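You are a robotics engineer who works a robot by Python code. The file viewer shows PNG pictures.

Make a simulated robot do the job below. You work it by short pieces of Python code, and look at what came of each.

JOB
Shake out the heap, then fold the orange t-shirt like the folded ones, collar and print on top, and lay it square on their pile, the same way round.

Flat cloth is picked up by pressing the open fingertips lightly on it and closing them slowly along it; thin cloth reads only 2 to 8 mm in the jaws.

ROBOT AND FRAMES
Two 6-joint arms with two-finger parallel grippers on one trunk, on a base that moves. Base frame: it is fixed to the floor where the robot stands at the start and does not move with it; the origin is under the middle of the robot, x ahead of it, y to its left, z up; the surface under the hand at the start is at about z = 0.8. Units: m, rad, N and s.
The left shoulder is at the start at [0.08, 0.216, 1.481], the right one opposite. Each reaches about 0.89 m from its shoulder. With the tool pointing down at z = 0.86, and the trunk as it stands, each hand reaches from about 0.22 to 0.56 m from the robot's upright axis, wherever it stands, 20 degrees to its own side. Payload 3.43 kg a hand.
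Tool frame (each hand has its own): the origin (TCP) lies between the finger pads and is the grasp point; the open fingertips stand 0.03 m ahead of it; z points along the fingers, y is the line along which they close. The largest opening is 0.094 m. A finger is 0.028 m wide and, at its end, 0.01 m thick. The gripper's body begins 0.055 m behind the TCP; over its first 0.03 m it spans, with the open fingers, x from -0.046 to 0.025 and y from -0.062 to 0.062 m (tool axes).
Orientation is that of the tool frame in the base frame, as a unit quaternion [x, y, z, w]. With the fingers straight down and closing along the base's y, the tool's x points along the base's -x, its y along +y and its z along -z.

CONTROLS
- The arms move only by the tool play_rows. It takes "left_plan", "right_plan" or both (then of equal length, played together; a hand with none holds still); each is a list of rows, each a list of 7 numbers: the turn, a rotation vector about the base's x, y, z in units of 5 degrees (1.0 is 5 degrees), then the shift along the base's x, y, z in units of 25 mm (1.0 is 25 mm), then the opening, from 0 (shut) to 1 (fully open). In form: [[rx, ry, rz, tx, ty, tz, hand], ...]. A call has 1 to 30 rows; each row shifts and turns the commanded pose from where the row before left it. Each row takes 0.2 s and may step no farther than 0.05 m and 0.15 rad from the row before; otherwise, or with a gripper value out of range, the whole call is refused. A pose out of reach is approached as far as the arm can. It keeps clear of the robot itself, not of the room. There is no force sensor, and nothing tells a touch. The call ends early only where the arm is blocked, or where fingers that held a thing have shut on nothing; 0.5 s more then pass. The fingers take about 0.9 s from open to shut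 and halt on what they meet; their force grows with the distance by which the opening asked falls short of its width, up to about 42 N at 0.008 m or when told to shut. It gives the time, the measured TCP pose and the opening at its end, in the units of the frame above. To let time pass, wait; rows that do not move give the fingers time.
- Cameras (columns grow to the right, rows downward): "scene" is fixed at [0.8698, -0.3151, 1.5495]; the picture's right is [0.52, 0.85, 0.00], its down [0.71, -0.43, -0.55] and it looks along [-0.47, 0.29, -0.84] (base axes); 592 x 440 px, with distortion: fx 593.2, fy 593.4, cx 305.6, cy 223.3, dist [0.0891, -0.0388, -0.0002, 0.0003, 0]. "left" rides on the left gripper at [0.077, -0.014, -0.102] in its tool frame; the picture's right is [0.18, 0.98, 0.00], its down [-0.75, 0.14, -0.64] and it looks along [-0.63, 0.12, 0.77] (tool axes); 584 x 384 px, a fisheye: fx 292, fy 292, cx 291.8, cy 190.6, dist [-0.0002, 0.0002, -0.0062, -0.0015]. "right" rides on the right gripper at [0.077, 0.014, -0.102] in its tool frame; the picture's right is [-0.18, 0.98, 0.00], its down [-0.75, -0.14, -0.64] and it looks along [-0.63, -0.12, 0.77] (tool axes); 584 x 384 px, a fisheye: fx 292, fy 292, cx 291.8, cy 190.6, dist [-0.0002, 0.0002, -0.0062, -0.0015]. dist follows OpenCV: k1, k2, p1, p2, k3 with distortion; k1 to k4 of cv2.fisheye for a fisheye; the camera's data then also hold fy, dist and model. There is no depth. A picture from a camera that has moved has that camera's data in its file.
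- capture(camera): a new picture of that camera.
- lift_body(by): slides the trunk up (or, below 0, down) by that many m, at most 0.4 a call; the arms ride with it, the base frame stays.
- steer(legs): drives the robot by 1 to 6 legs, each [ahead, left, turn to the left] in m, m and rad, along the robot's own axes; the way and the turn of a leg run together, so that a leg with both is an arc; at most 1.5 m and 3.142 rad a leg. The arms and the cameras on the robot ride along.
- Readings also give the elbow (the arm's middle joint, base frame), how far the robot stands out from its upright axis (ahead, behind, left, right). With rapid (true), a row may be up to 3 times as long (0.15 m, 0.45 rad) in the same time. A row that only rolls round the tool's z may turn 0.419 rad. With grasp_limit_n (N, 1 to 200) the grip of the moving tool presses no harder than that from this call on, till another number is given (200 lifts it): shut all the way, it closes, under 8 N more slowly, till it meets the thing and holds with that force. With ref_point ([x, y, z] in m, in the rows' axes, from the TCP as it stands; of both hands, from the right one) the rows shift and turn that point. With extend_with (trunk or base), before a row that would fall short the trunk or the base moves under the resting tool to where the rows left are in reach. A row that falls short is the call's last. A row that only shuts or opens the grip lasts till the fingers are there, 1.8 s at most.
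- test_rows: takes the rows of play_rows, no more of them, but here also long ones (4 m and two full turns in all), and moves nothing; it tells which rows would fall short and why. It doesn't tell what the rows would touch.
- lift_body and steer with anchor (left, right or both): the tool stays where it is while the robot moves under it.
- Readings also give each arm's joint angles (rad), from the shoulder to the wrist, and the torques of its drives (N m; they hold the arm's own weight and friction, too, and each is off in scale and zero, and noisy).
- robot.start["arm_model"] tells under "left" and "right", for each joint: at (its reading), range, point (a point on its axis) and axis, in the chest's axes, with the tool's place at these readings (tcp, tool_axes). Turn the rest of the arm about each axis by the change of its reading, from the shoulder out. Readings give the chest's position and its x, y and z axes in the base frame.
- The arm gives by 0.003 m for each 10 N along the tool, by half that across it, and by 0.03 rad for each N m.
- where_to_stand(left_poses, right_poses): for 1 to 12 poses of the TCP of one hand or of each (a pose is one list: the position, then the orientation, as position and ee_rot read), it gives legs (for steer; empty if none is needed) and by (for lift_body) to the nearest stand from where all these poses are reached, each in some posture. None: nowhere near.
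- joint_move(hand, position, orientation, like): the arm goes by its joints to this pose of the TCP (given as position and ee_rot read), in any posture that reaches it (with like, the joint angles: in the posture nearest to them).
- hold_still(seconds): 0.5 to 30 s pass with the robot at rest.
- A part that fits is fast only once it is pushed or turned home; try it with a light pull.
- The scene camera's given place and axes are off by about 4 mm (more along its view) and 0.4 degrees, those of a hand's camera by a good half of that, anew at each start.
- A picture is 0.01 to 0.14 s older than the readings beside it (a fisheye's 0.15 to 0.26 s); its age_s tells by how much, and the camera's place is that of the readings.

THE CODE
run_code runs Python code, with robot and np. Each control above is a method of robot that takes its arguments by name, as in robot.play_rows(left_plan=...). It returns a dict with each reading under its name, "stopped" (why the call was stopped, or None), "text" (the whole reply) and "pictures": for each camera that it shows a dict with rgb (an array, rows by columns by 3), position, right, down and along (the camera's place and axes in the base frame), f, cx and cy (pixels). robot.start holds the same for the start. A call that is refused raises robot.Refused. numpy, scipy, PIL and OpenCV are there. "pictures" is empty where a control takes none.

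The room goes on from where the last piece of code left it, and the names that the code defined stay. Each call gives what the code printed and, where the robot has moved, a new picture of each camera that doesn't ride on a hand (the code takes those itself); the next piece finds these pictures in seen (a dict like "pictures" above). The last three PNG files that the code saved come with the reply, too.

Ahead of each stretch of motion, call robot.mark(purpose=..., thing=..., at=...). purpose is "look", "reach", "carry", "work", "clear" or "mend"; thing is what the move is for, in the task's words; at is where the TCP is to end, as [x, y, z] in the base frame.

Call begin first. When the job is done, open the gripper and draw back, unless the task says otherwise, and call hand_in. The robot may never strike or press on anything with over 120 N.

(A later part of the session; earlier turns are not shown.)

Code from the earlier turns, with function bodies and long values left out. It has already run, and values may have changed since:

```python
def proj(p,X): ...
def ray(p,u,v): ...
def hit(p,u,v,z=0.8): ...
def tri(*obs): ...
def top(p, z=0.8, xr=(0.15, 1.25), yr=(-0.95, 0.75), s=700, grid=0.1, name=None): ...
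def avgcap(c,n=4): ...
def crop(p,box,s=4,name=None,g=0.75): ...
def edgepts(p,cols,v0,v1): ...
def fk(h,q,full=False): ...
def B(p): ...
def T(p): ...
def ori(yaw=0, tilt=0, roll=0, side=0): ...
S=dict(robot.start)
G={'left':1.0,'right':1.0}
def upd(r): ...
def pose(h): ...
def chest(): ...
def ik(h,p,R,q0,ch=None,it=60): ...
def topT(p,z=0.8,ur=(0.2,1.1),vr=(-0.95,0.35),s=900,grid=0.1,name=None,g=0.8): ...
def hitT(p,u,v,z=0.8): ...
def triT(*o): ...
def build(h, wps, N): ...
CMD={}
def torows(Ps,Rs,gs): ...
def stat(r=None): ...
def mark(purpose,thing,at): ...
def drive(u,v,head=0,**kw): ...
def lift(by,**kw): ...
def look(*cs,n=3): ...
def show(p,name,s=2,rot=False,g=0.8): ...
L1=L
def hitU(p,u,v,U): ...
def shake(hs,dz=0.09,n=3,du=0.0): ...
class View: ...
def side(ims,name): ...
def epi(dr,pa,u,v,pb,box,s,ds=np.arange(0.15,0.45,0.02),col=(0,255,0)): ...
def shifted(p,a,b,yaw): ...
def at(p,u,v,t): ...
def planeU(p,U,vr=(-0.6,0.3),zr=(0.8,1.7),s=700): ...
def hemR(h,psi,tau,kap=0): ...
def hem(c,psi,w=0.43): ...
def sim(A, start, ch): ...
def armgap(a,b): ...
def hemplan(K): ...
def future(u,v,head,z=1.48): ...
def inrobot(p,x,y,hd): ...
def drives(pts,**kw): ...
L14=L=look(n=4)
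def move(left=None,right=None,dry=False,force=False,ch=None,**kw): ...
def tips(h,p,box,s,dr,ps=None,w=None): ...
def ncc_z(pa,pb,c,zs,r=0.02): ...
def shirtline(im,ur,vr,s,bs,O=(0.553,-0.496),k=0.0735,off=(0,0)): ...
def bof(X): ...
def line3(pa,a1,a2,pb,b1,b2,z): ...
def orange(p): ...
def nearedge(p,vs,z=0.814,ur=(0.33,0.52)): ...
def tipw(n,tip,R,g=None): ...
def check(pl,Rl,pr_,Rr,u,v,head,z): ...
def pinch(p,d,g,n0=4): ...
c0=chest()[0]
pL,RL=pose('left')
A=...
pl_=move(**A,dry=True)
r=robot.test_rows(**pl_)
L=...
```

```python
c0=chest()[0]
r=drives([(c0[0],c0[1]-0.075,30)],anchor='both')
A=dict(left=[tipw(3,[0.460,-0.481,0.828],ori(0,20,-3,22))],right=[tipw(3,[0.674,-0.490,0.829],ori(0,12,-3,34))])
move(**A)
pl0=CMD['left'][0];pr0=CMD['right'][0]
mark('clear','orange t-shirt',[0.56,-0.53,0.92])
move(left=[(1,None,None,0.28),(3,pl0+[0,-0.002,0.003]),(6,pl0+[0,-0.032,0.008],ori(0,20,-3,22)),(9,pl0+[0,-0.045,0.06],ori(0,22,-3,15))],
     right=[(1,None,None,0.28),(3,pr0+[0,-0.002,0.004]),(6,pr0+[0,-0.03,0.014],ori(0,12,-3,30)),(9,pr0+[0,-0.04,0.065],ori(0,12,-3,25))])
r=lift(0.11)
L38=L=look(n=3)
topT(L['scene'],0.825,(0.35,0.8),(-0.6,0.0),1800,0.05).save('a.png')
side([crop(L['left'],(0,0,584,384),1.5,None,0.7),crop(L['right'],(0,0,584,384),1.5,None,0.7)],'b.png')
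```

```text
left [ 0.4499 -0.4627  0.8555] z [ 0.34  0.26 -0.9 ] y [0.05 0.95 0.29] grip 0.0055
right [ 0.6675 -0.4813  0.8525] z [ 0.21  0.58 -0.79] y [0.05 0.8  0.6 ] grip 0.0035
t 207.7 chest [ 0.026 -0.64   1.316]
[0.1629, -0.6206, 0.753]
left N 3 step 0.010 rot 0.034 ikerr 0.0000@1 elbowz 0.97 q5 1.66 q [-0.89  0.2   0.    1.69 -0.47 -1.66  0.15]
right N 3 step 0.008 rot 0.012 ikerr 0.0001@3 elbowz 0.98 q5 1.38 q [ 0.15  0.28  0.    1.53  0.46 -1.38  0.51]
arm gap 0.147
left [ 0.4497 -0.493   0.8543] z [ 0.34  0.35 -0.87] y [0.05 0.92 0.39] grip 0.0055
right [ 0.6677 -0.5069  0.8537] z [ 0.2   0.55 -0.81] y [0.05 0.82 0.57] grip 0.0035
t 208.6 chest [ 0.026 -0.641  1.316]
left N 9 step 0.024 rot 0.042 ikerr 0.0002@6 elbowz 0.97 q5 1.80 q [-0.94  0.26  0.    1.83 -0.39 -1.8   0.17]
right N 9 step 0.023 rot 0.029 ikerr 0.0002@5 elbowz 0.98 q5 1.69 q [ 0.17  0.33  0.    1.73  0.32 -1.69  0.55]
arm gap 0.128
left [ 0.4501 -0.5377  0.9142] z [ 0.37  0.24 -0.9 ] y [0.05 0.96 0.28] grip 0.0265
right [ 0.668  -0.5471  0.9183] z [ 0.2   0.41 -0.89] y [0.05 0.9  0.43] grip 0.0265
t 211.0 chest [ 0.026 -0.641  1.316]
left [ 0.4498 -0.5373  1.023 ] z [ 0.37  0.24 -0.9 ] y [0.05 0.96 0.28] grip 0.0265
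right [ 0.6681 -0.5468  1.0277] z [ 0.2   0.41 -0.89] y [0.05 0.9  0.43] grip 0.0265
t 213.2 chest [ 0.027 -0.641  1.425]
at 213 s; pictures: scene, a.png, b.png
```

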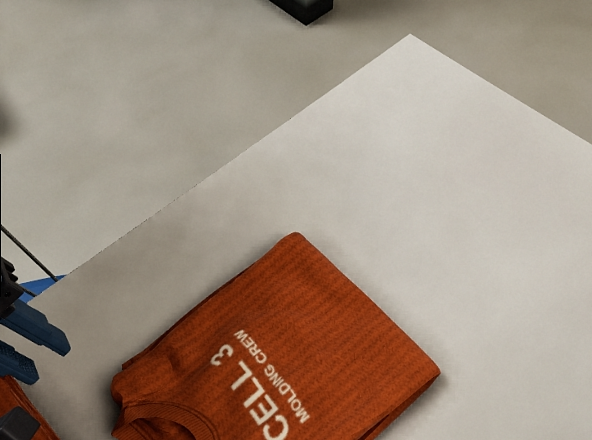

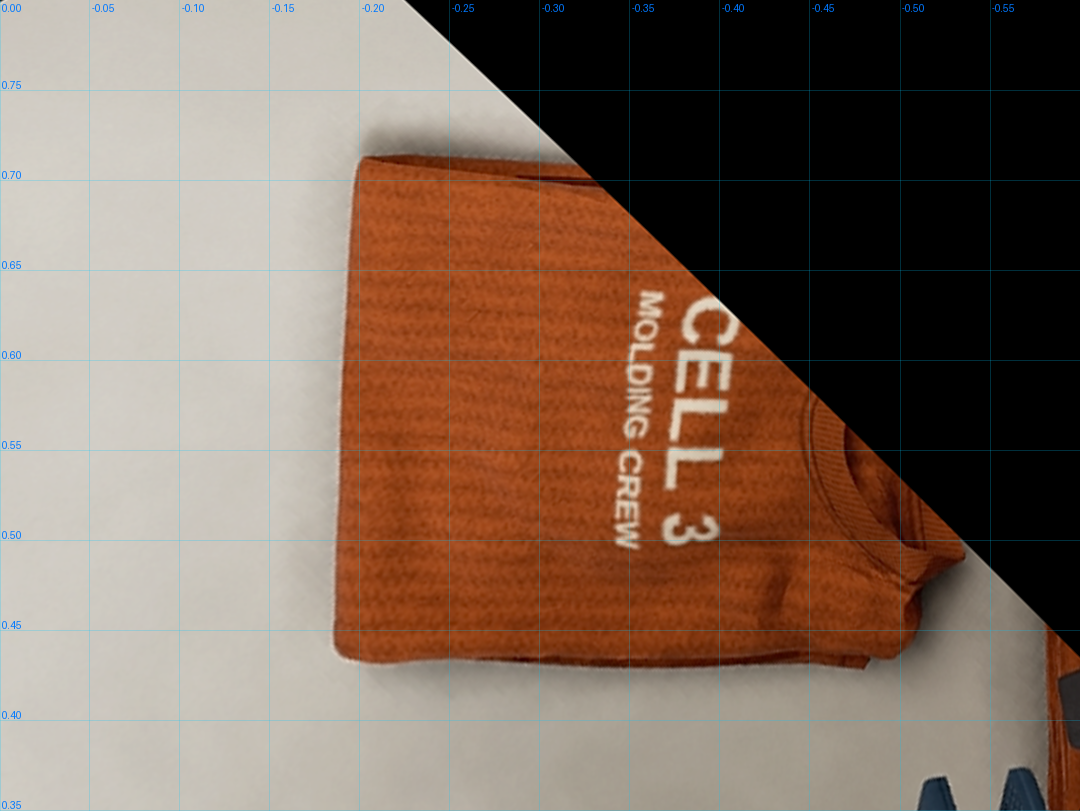

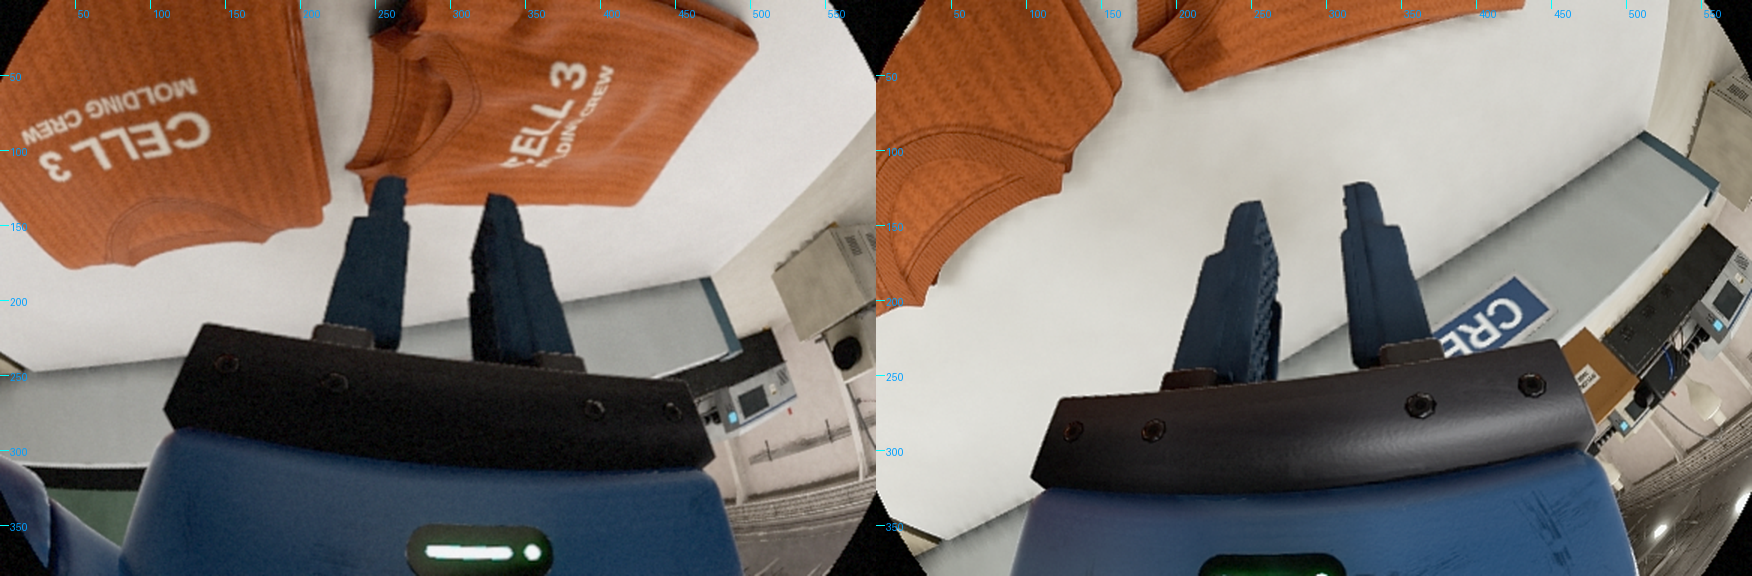

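```python
L38=L=look(n=5)
side([topT(L['left'],0.858,(0.3,0.75),(-0.92,-0.55),1700,0.05),topT(L['right'],0.858,(0.3,0.75),(-0.92,-0.55),1700,0.05)],'a.png')
side([topT(L['left'],0.825,(0.38,0.78),(-0.58,-0.15),1700,0.05),topT(L['right'],0.82,(0.38,0.78),(-0.58,-0.15),1700,0.05)],'b.png')
crop(L['left'],(200,0,520,170),4.5,'c.png',0.7)
for c in[(0.51,-0.385),(0.55,-0.38),(0.58,-0.375),(0.61,-0.37),(0.52,-0.35),(0.55,-0.46),(0.49,-0.49)]: print(c,ncc_z(L['scene'],L['left'],c,np.arange(0.80,0.88,0.001),0.016))
for c in[(0.525,-0.67),(0.525,-0.72),(0.525,-0.77),(0.49,-0.70),(0.59,-0.72)]: print(c,ncc_z(L1['right'],L['left'],c,np.arange(0.83,0.89,0.001),0.02),ncc_z(L14['right'],L['left'],c,np.arange(0.83,0.89,0.001),0.02))
```

```text
(0.51, -0.385) (np.float64(0.837), 0.23)
(0.55, -0.38) (np.float64(0.835), 0.6)
(0.58, -0.375) (np.float64(0.831), 0.4)
(0.61, -0.37) (np.float64(0.808), 0.26)
(0.52, -0.35) (np.float64(0.832), 0.4)
(0.55, -0.46) (np.float64(0.818), 0.65)
(0.49, -0.49) (np.float64(0.83), 0.37)
(0.525, -0.67) (np.float64(0.878), 0.12) (np.float64(0.89), 0.26)
(0.525, -0.72) (np.float64(0.877), 0.51) (np.float64(0.847), 0.29)
(0.525, -0.77) (np.float64(0.888), 0.71) (np.float64(0.842), 0.21)
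(0.49, -0.7) (np.float64(0.85), 0.38) (np.float64(0.859), 0.56)
(0.59, -0.72) (np.float64(0.85), 0.32) (np.float64(0.873), 0.36)
at 213 s; pictures: a.png, b.png, c.png
```

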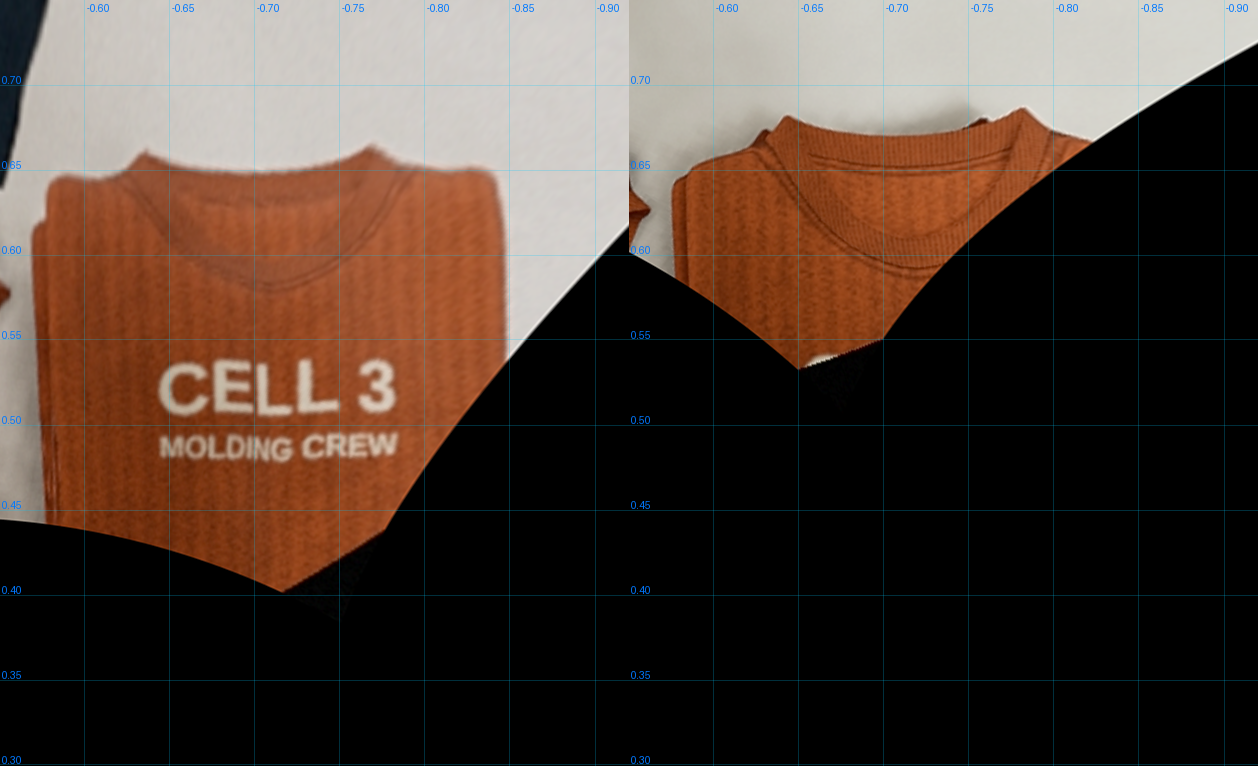

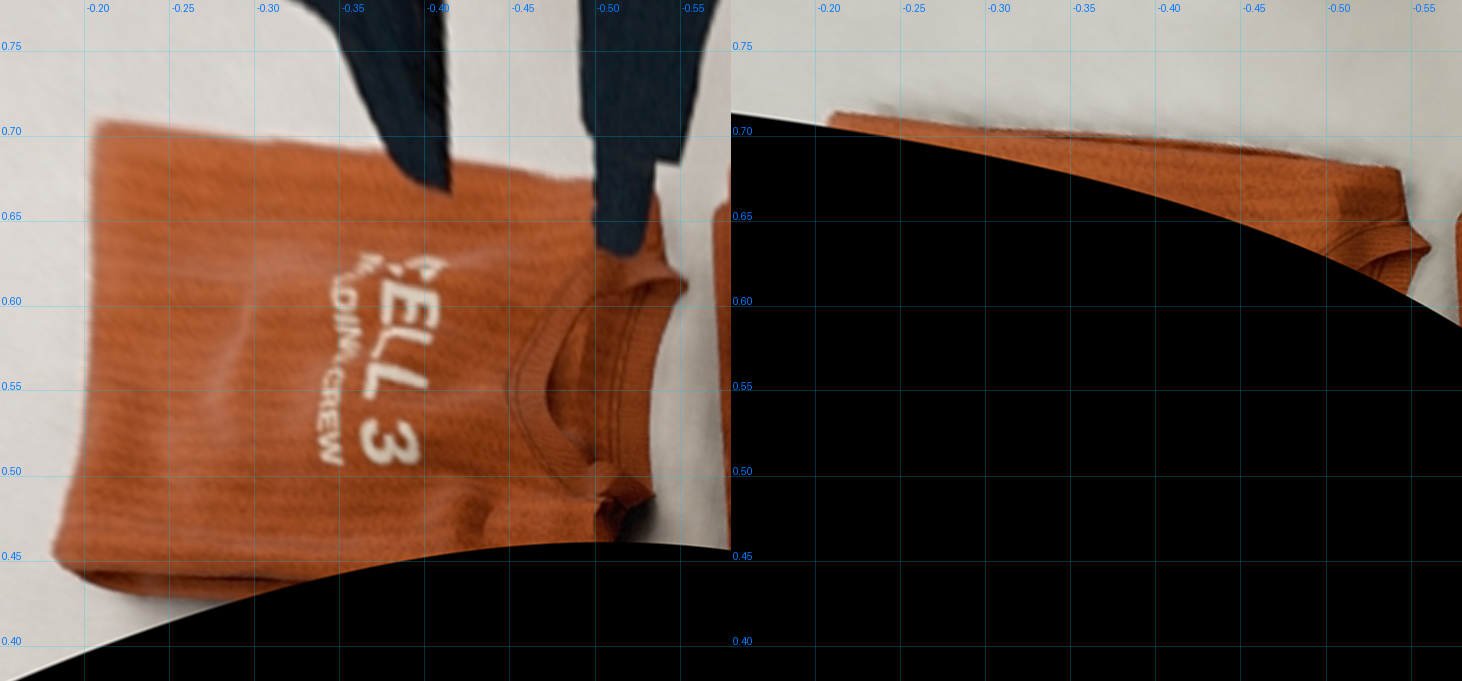

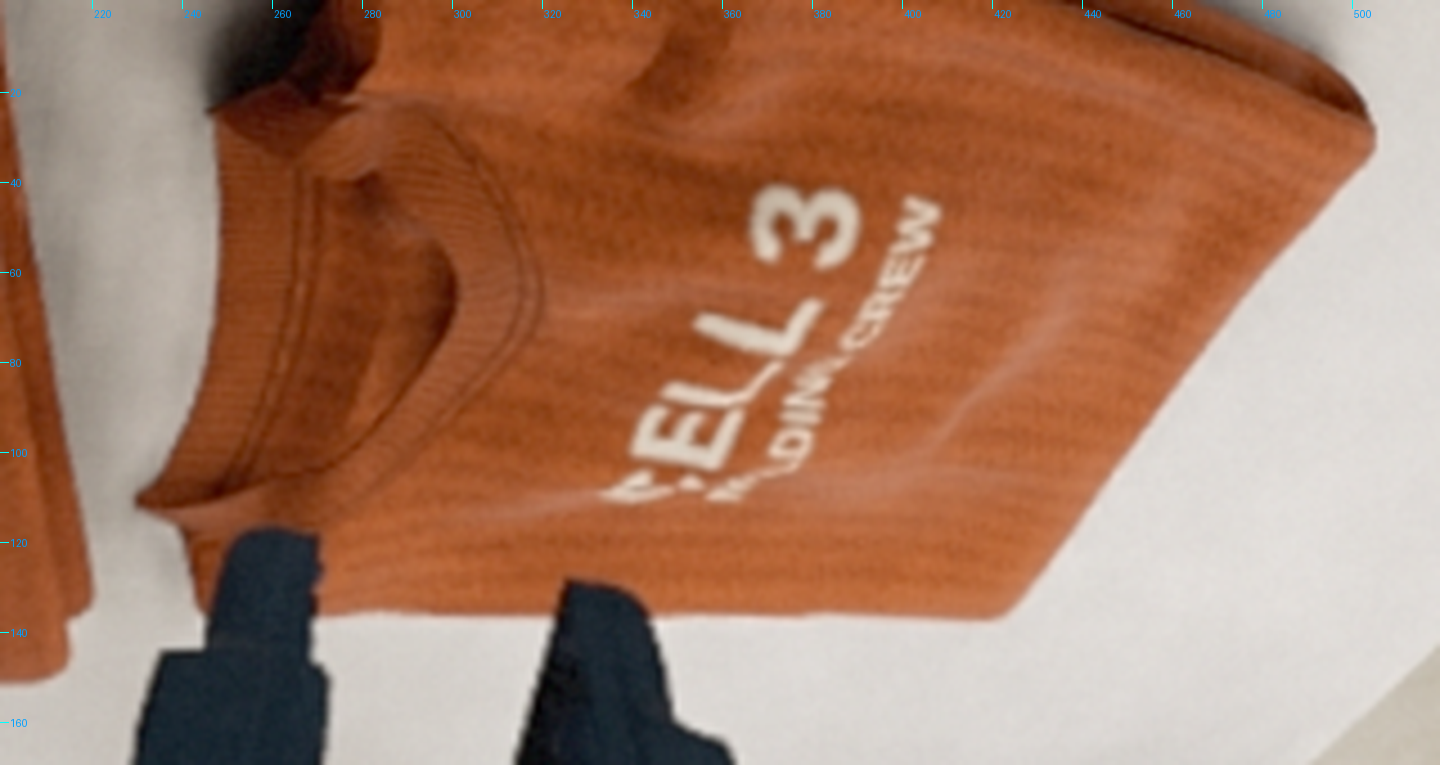

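```python
for st in[(0.065,-0.22,-30,1.30),(0.065,-0.20,-33,1.32)]:
    print('--',st);check([0.674,-0.472,0.832],ori(0,-7,-94),[0.449,-0.465,0.832],ori(0,8,-91),*st)
def pair(c,psi,w=0.215):
    d=np.array([-np.sin(np.radians(psi)),np.cos(np.radians(psi)),0]);c=np.array(c,float);return c+d*w/2,c-d*w/2
def pairR(psi,t): return ori(psi,t,0,8),ori(psi,t,0,-8)
print(pairR(-90,0)[0][:,2],pairR(-90,0)[1][:,2])
print('lift')
for c,psi,t in[([0.56,-0.46,0.93],-88,15),([0.55,-0.46,1.03],-70,35),([0.53,-0.47,1.05],-30,45)]:
    a,b=pair(c,psi);Ra,Rb=pairR(psi,t);check(a,Ra,b,Rb,0.065,-0.22,-30,1.30)
print('place')
for ub,zt in[(-0.10,1.47)]:
  for c,t in[([0.33,-0.722,1.21],55),([0.45,-0.722,1.10],40),([0.56,-0.722,0.97],20),([0.605,-0.722,0.885],5)]:
    a,b=pair(c,0);Ra,Rb=pairR(0,t);check(a,Ra,b,Rb,ub,-0.722,0,zt)
```

```text
-- (0.065, -0.22, -30, 1.3)
(array([-0.19,  0.82,  0.  ,  0.73,  0.08, -1.64, -0.92]), np.float64(0.0), array([ 0.46, -0.26,  1.08])) 
 (array([-0.48,  0.14,  0.  ,  1.83,  0.01, -1.83,  1.54]), np.float64(0.0001), array([ 0.11, -0.45,  0.95])) gap 0.181
-- (0.065, -0.2, -33, 1.32)
(array([-0.16,  0.85,  0.  ,  0.6 ,  0.08, -1.54, -0.91]), np.float64(0.0001), array([ 0.47, -0.26,  1.11])) 
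 (array([-0.48,  0.16,  0.  ,  1.73,  0.01, -1.76,  1.49]), np.float64(0.0), array([ 0.11, -0.43,  0.97])) gap 0.189
[ 1.39173101e-01  1.38777878e-17 -9.90268069e-01] [-1.39173101e-01 -1.38777878e-17 -9.90268069e-01]
lift
(array([-0.17,  0.54,  0.  ,  1.52,  0.11, -1.78, -0.82]), np.float64(0.0), array([ 0.41, -0.21,  1.01])) 
 (array([-0.6 ,  0.3 ,  0.  ,  1.74, -0.33, -2.01,  1.42]), np.float64(0.0879), array([ 0.17, -0.44,  0.97])) gap 0.117
(array([-0.1 ,  0.43,  0.  ,  1.97,  0.24, -1.81, -0.52]), np.float64(0.0), array([ 0.39, -0.18,  0.99])) 
 (array([-0.68,  0.29,  0.  ,  2.03, -0.8 , -2.01,  0.82]), np.float64(0.0681), array([ 0.16, -0.43,  0.96])) gap 0.156
(array([-0.36,  0.21,  0.  ,  2.33, -0.35, -1.79,  0.08]), np.float64(0.0), array([ 0.31, -0.16,  0.95])) 
 (array([-0.44,  0.24,  0.  ,  2.28, -0.41, -1.8 ,  0.14]), np.float64(0.0), array([ 0.15, -0.46,  0.96])) gap 0.175
place
(array([-0.6 , -0.13,  0.  ,  2.57, -0.56, -1.6 ,  0.26]), np.float64(0.0045), array([-0.03, -0.5 ,  1.11])) 
 (array([-0.6 , -0.13,  0.  ,  2.57, -0.56, -1.6 ,  0.26]), np.float64(0.0045), array([-0.03, -0.94,  1.11])) gap 0.177
(array([-0.37,  0.11,  0.  ,  2.04, -0.34, -1.51,  0.22]), np.float64(0.0001), array([ 0.05, -0.53,  1.11])) 
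 (array([-0.37,  0.11,  0.  ,  2.04, -0.34, -1.51,  0.22]), np.float64(0.0001), array([ 0.05, -0.91,  1.11])) gap 0.171
(array([-0.26,  0.51,  0.  ,  1.15, -0.22, -1.35,  0.25]), np.float64(0.0), array([ 0.18, -0.56,  1.17])) 
 (array([-0.26,  0.51,  0.  ,  1.15, -0.22, -1.35,  0.25]), np.float64(0.0), array([ 0.18, -0.88,  1.17])) gap 0.161
(array([-0.22,  0.92,  0.  ,  0.2 , -0.17, -1.04,  0.29]), np.float64(0.0484), array([ 0.28, -0.57,  1.28])) 
 (array([-0.22,  0.92,  0.  ,  0.2 , -0.17, -1.04,  0.29]), np.float64(0.0484), array([ 0.28, -0.87,  1.28])) gap 0.178
at 213 s; pictures: none, as the robot has not moved
```

```python
def pairR(psi,t): return ori(psi,t,0,-8),ori(psi,t,0,8)
mark('reach','folded orange t-shirt',[0.562,-0.468,0.885])
r=drives([(0.062,-0.21,-31)])
A=dict(left=[(5,[0.53,-0.49,1.015],ori(0,18,-75,-4)),(11,[0.672,-0.47,0.995],ori(0,-5,-94),0.6)],
       right=[(5,[0.46,-0.63,1.01]),(11,[0.449,-0.463,0.995],ori(0,10,-91),0.6)])
pl_=move(**A,dry=True);print(robot.test_rows(**pl_)['text'][:500])
```

```text
left [ 0.3584 -0.5427  1.0236] z [ 0.38 -0.23 -0.9 ] y [0.88 0.39 0.28] grip 0.0265
right [ 0.4484 -0.7419  1.028 ] z [ 0.46  0.01 -0.89] y [0.83 0.36 0.43] grip 0.0265
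t 216.5 chest [ 0.075 -0.212  1.425]
[0.1196, -0.1895, -0.35]
left N 11 step 0.041 rot 0.088 ikerr 0.0001@11 elbowz 1.08 q5 1.85 q [-0.17  0.72  0.    1.04  0.06 -1.82 -0.88]
right N 11 step 0.031 rot 0.045 ikerr 0.0000@11 elbowz 1.07 q5 1.91 q [-0.51  0.16  0.    1.92  0.01 -1.91  1.52]
arm gap 0.155
every row is in reach
at 217 s; pictures: scene
```

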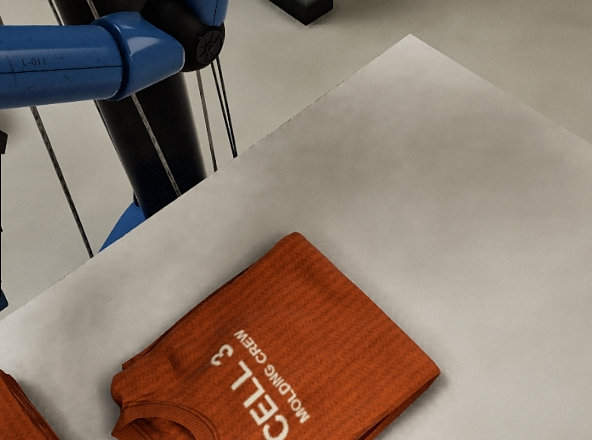

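```python
L39=look('left','right',n=4)
side([topT(L39['left'],0.855,(0.28,0.75),(-0.92,-0.55),1600,0.05),topT(L39['right'],0.855,(0.28,0.75),(-0.92,-0.55),1600,0.05)],'c.png')
move(**A)
r=lift(-0.105)
L40=L=look(n=3)
side([crop(L['left'],(100,0,500,300),2,None,0.7),crop(L['right'],(100,0,500,300),2,None,0.7)],'a.png')
side([topT(L['left'],0.812,(0.60,0.76),(-0.58,-0.38),3500,0.02),topT(L['right'],0.812,(0.38,0.54),(-0.58,-0.38),3500,0.02)],'b.png')
```

```text
left N 11 step 0.041 rot 0.088 ikerr 0.0001@11 elbowz 1.08 q5 1.85 q [-0.17  0.72  0.    1.04  0.06 -1.82 -0.88]
right N 11 step 0.031 rot 0.045 ikerr 0.0000@11 elbowz 1.07 q5 1.91 q [-0.51  0.16  0.    1.92  0.01 -1.91  1.52]
arm gap 0.155
left [ 0.6724 -0.469   0.9953] z [-0.09  0.   -1.  ] y [ 0.99 -0.07 -0.09] grip 0.0563
right [ 0.4496 -0.4612  0.9954] z [ 0.17 -0.   -0.98] y [ 0.98 -0.02  0.17] grip 0.0563
t 219.7 chest [ 0.076 -0.21   1.425]
left [ 0.6719 -0.4694  0.8907] z [-0.09  0.   -1.  ] y [ 0.99 -0.07 -0.09] grip 0.0563
right [ 0.4491 -0.4621  0.8916] z [ 0.17 -0.   -0.98] y [ 0.98 -0.02  0.17] grip 0.0563
t 221.5 chest [ 0.076 -0.21   1.32 ]
at 221 s; pictures: scene, c.png, a.png, b.png
```

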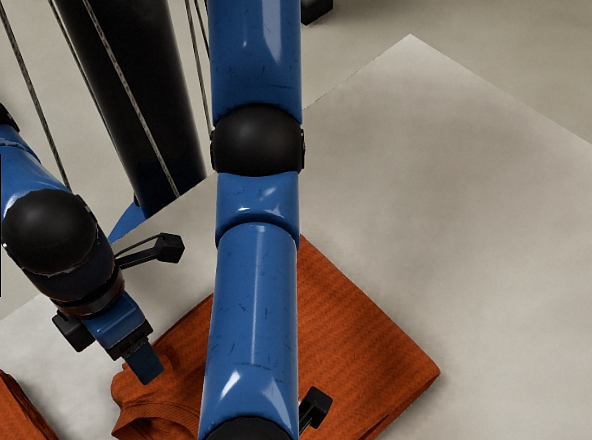

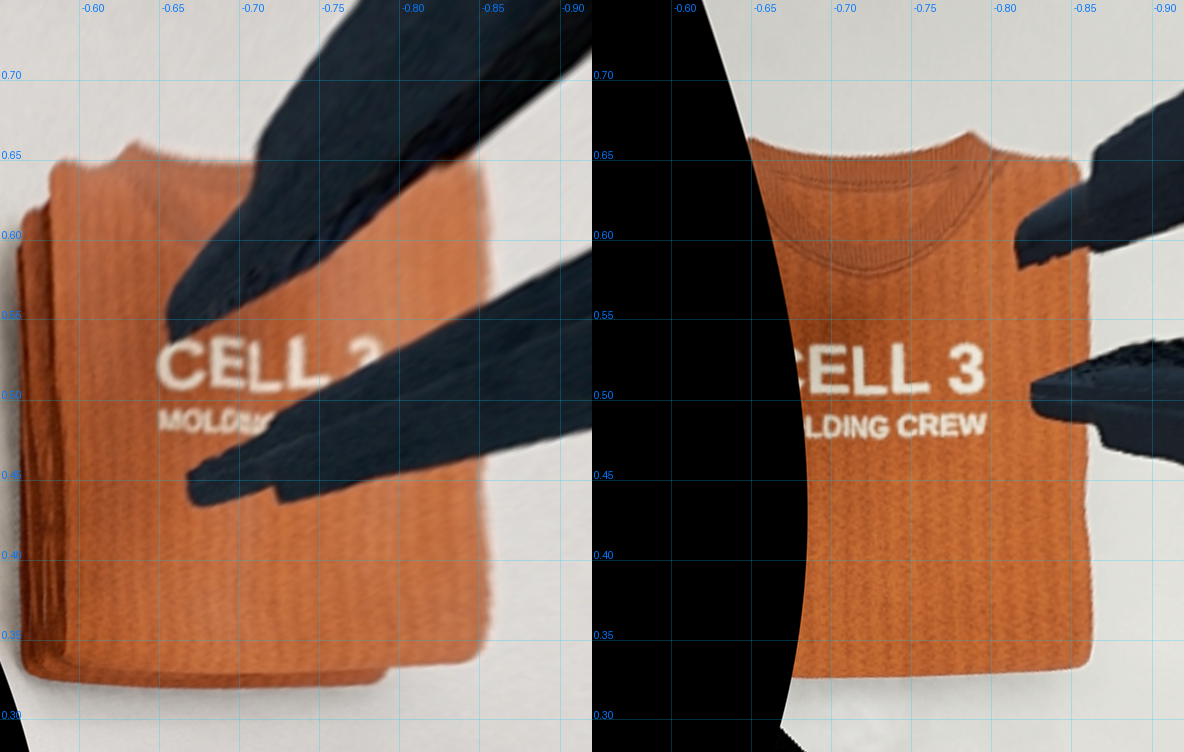

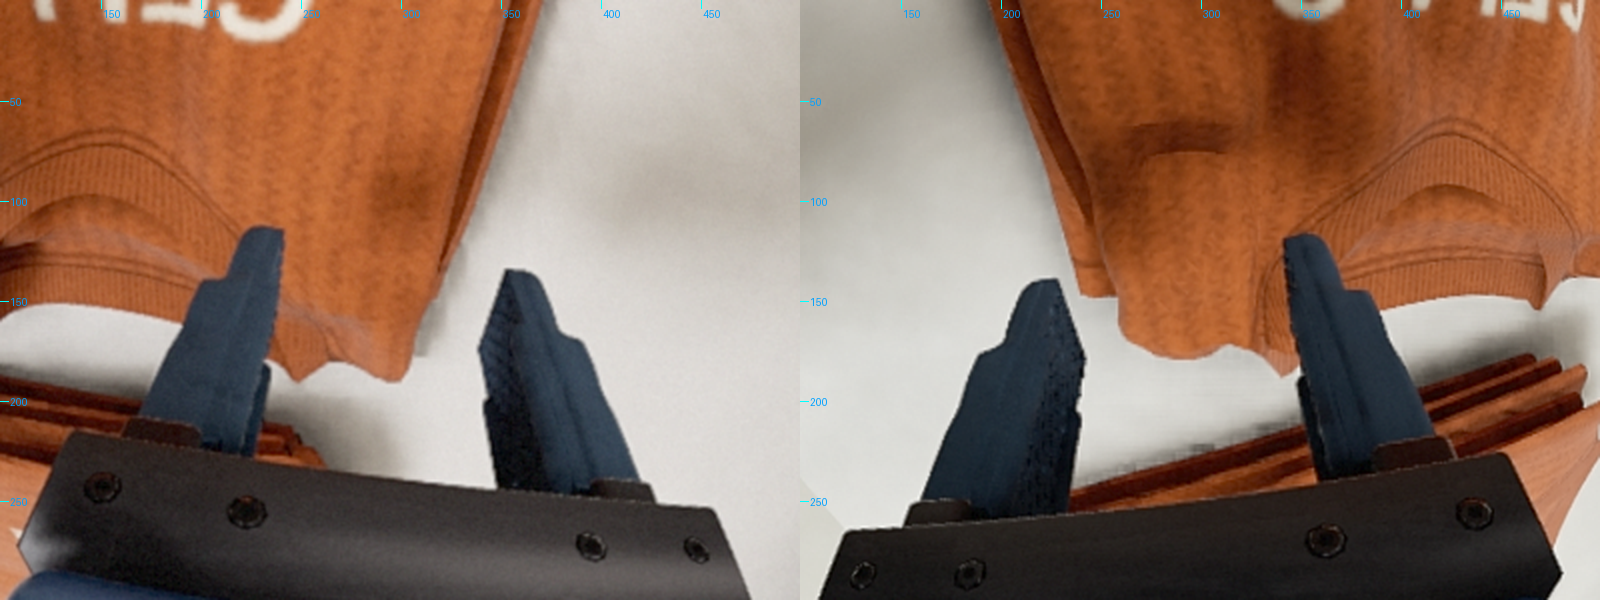

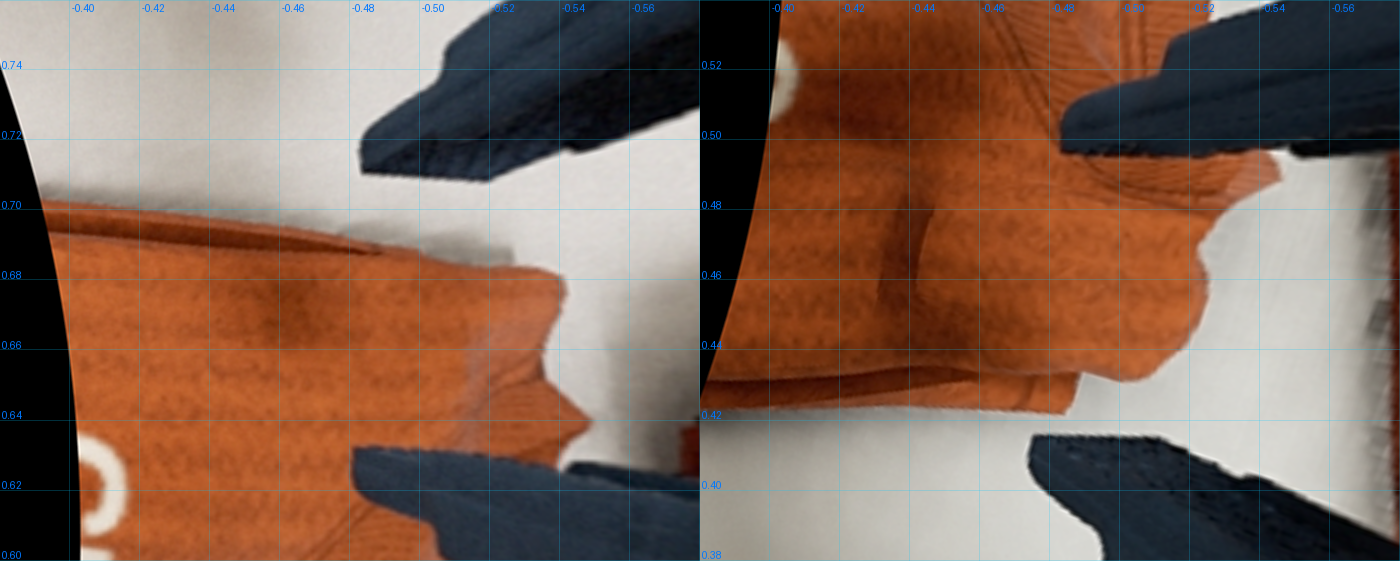

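```python
tq0={h:np.array(S[h+'_joint torques']) for h in('left','right')}
move(left=[(2,[0.673,-0.476,0.865]),(5,[0.673,-0.477,0.836],ori(0,-6,-95))],right=[(2,[0.4415,-0.466,0.865]),(5,[0.4415,-0.467,0.838],ori(0,9,-91))])
for h in tq0: print(h,(np.array(S[h+'_joint torques'])-tq0[h]).round(2),(pose(h)[0]-CMD[h][0]).round(4))
L41=L=look('left','right',n=2)
side([crop(L['left'],(100,0,500,300),2,None,0.7),crop(L['right'],(100,0,500,300),2,None,0.7)],'a.png')
```

```text
left N 5 step 0.014 rot 0.006 ikerr 0.0000@1 elbowz 1.08 q5 1.77 q [-0.17  0.76  0.    0.79  0.07 -1.63 -0.91]
right N 5 step 0.015 rot 0.003 ikerr 0.0002@3 elbowz 0.96 q5 1.88 q [-0.49  0.11  0.    1.82  0.01 -1.77  1.51]
arm gap 0.184
left [ 0.6724 -0.4768  0.8366] z [-0.1   0.   -0.99] y [ 0.99 -0.09 -0.1 ] grip 0.0563
right [ 0.4416 -0.4666  0.8372] z [ 0.15  0.   -0.99] y [ 0.99 -0.01  0.15] grip 0.0563
t 223.0 chest [ 0.076 -0.21   1.32 ]
left [-0.04  0.27 -0.79 -0.83  0.05 -0.03  0.05] [-0.0006  0.0002  0.0006]
right [-0.22 -1.03 -0.33  0.49  0.05 -0.09  0.08] [ 0.0001  0.0004 -0.0008]
at 227 s; pictures: scene, a.png
```

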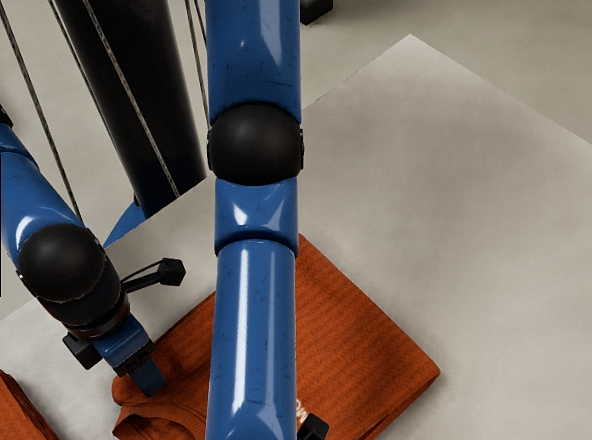

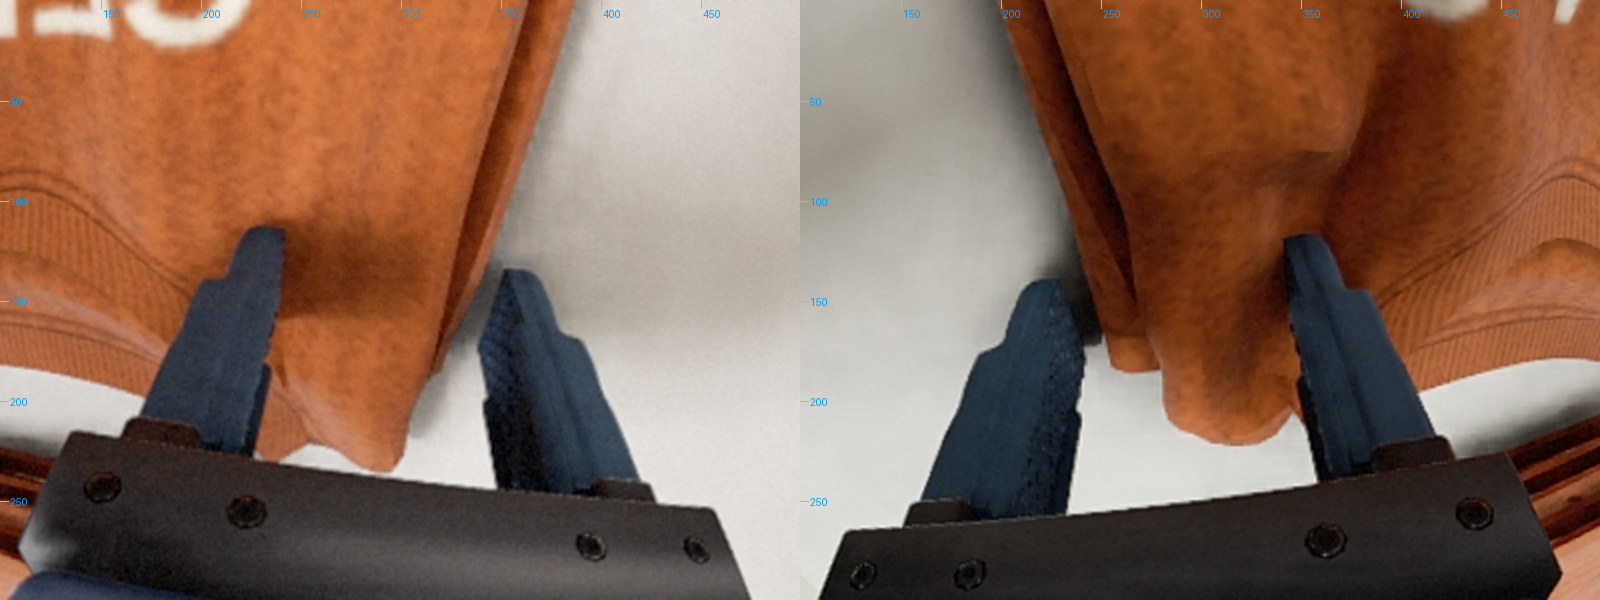

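```python
move(left=[(1,[0.673,-0.477,0.831],None,0.6),(2,[0.673,-0.477,0.831]),(8,None,None,0.0),(9,[0.654,-0.4755,0.8295]),(10,None,None,0.0)],
     right=[(1,[0.4415,-0.467,0.833],None,0.6),(2,[0.4415,-0.467,0.833]),(8,None,None,0.0),(9,[0.4605,-0.4673,0.8305]),(10,None,None,0.0)])
for h in tq0: print(h,(np.array(S[h+'_joint torques'])-tq0[h]).round(2),(pose(h)[0]-CMD[h][0]).round(4))
L42=L=look('left','right',n=2)
side([crop(L['left'],(100,0,500,300),2,None,0.7),crop(L['right'],(100,0,500,300),2,None,0.7)],'a.png')
```

```text
left N 10 step 0.005 rot 0.000 ikerr 0.0002@1 elbowz 1.07 q5 1.66 q [-0.19  0.7   0.    0.89  0.07 -1.66 -0.88]
right N 10 step 0.005 rot 0.000 ikerr 0.0000@1 elbowz 0.96 q5 1.76 q [-0.49  0.15  0.    1.74  0.01 -1.74  1.51]
arm gap 0.167
left [ 0.6553 -0.4762  0.8372] z [-0.1 -0.  -1. ] y [ 0.99 -0.09 -0.1 ] grip 0.008
right [ 0.4596 -0.466   0.8359] z [ 0.16 -0.   -0.99] y [ 0.99 -0.02  0.16] grip 0.0075
t 233.7 chest [ 0.073 -0.209  1.32 ]
left [-1.67 -9.08 -0.56 -4.1   0.24 -0.31 -0.02] [ 0.0013 -0.0007  0.0077]
right [ 0.04 -3.42 -0.3  -3.61  0.04  0.03  0.02] [-0.0009  0.0013  0.0054]
at 234 s; pictures: scene, a.png
```

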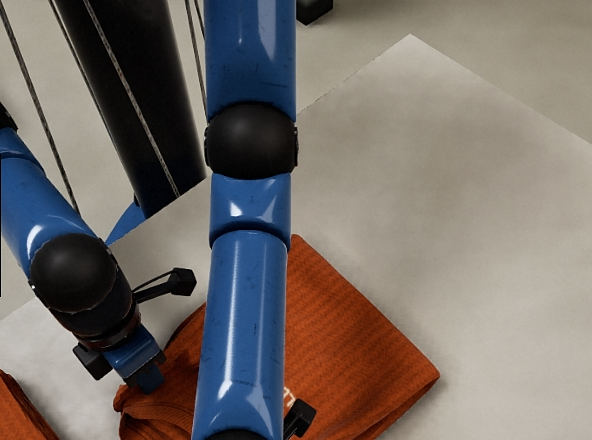

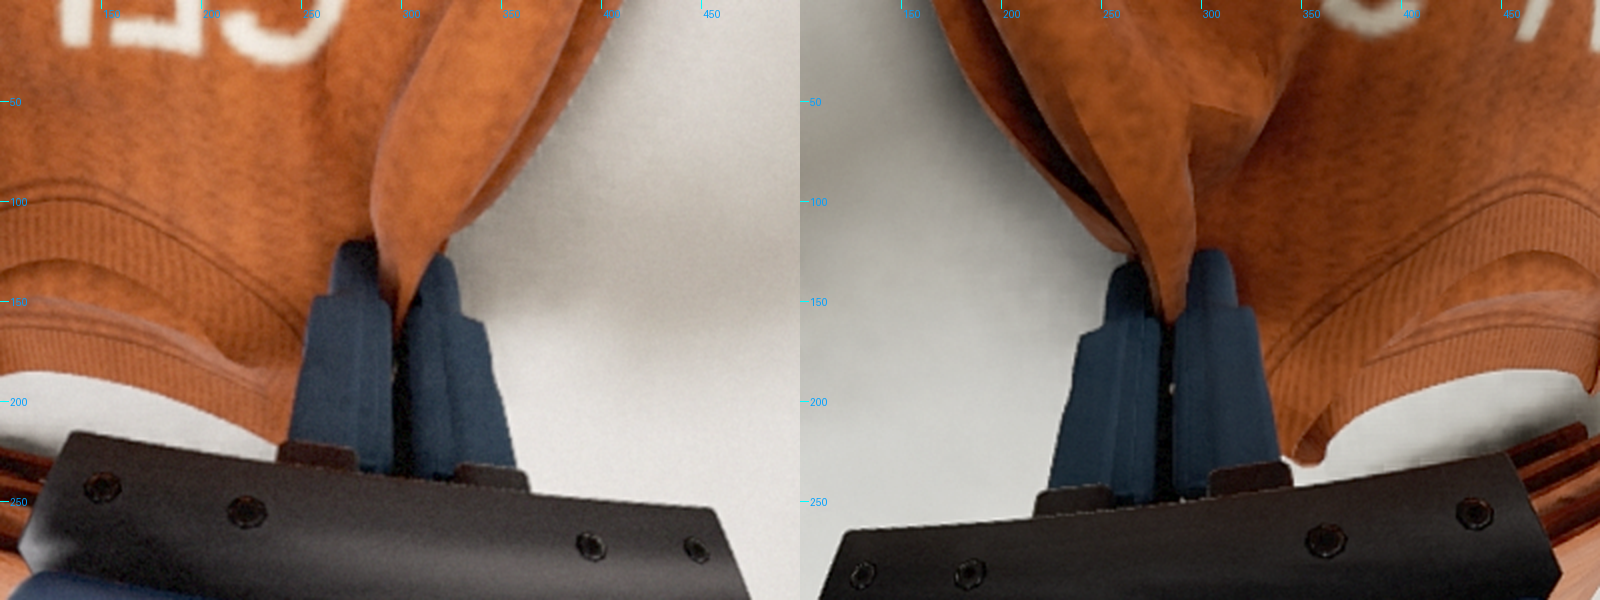

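```python
mark('carry','folded orange t-shirt, to the pile',[0.605,-0.723,0.885])
r=lift(0.07)
L43=L=look(n=2)
side([crop(L['left'],(60,0,524,300),1.8,None,0.7),crop(L['right'],(60,0,524,300),1.8,None,0.7)],'a.png')
crop(L['scene'],(60,260,300,440),4,'b.png',0.55)
```

```text
left [ 0.6536 -0.4754  0.8989] z [-0.11  0.   -0.99] y [ 0.99 -0.09 -0.11] grip 0.0075
right [ 0.4601 -0.4664  0.8991] z [ 0.15 -0.   -0.99] y [ 0.99 -0.02  0.15] grip 0.0073
t 235.2 chest [ 0.076 -0.21   1.39 ]
at 236 s; pictures: scene, a.png, b.png
```

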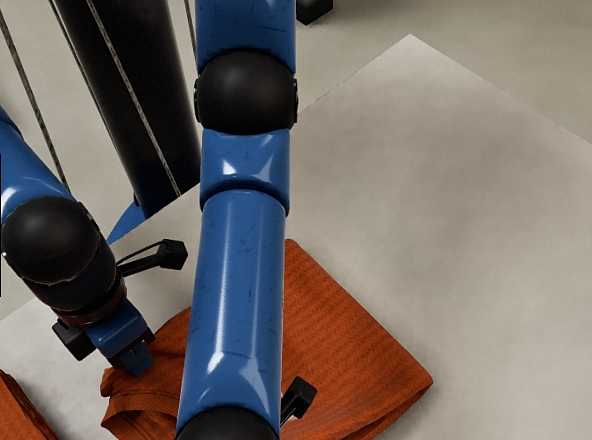

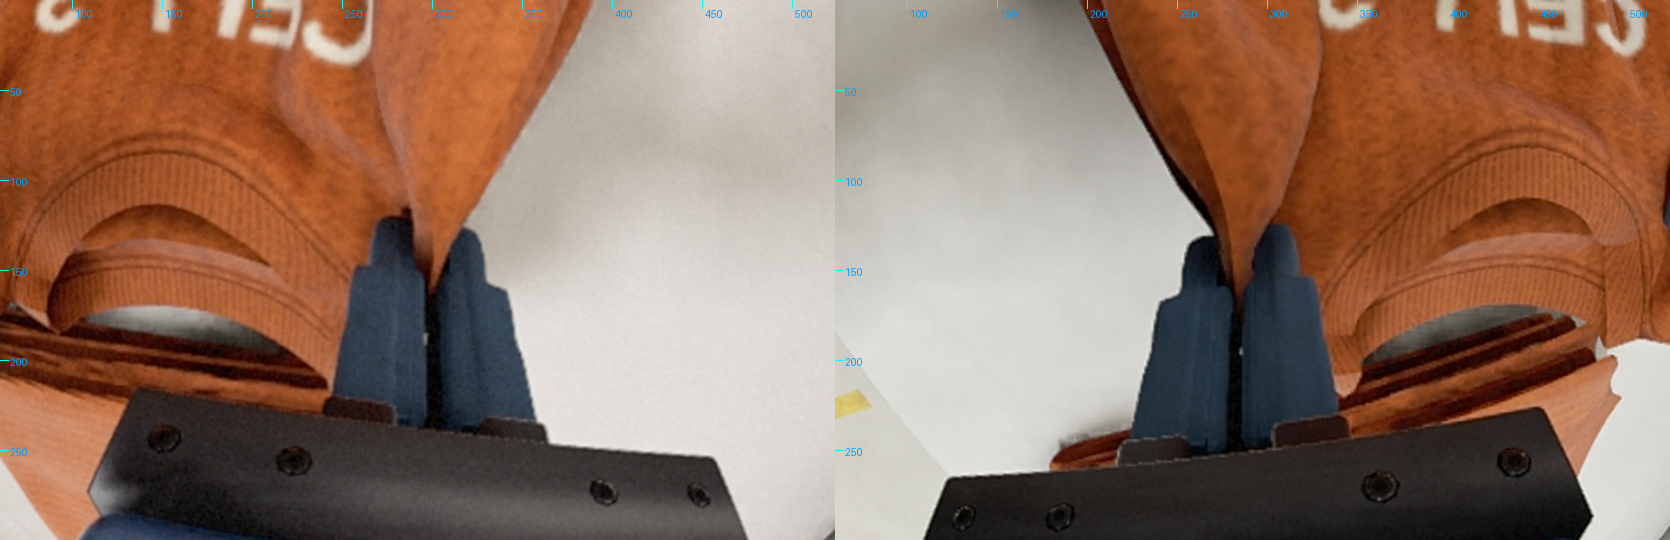

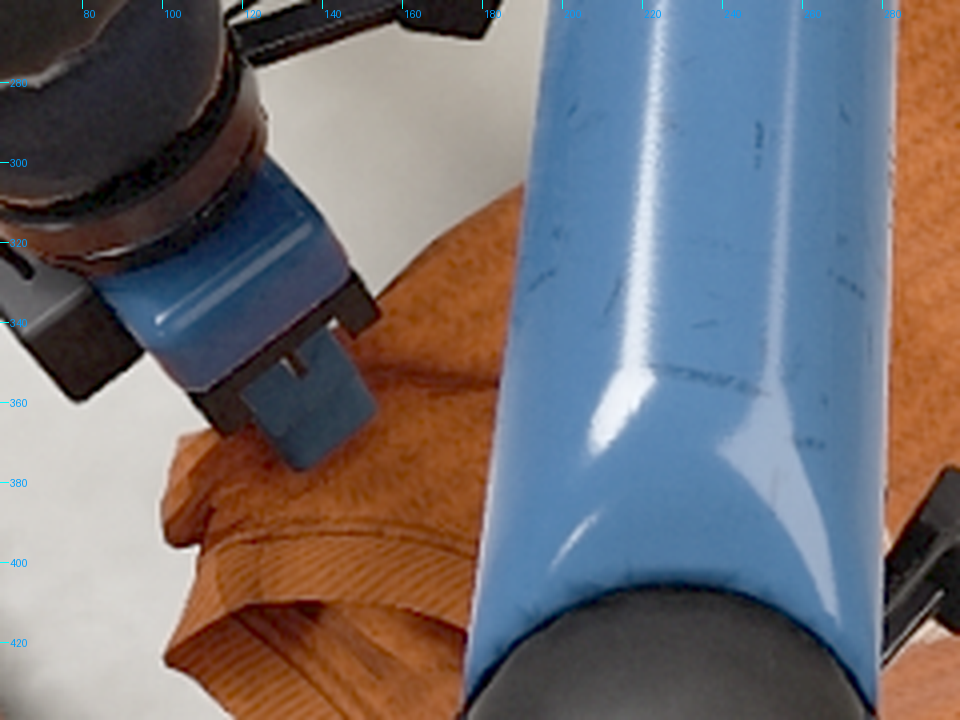

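```python
import inspect
stat()
```

```text
left [ 0.6536 -0.4754  0.8989] z [-0.11  0.   -0.99] y [ 0.99 -0.09 -0.11] grip 0.0075
right [ 0.4601 -0.4664  0.8991] z [ 0.15 -0.   -0.99] y [ 0.99 -0.02  0.15] grip 0.0073
t 235.2 chest [ 0.076 -0.21   1.39 ]
at 236 s; pictures: none, as the robot has not moved
```

```python
r=lift(0.10)
o=look()
show(o['scene'],'a.png',2); show(o['left'],'b.png',2); show(o['right'],'c.png',2)
```

```text
left [ 0.6539 -0.4753  0.9981] z [-0.11  0.   -0.99] y [ 0.99 -0.09 -0.11] grip 0.0075
right [ 0.4599 -0.4667  0.9983] z [ 0.16 -0.   -0.99] y [ 0.99 -0.02  0.16] grip 0.0073
t 237.5 chest [ 0.076 -0.21   1.49 ]
at 238 s; pictures: scene, a.png, b.png, c.png
```

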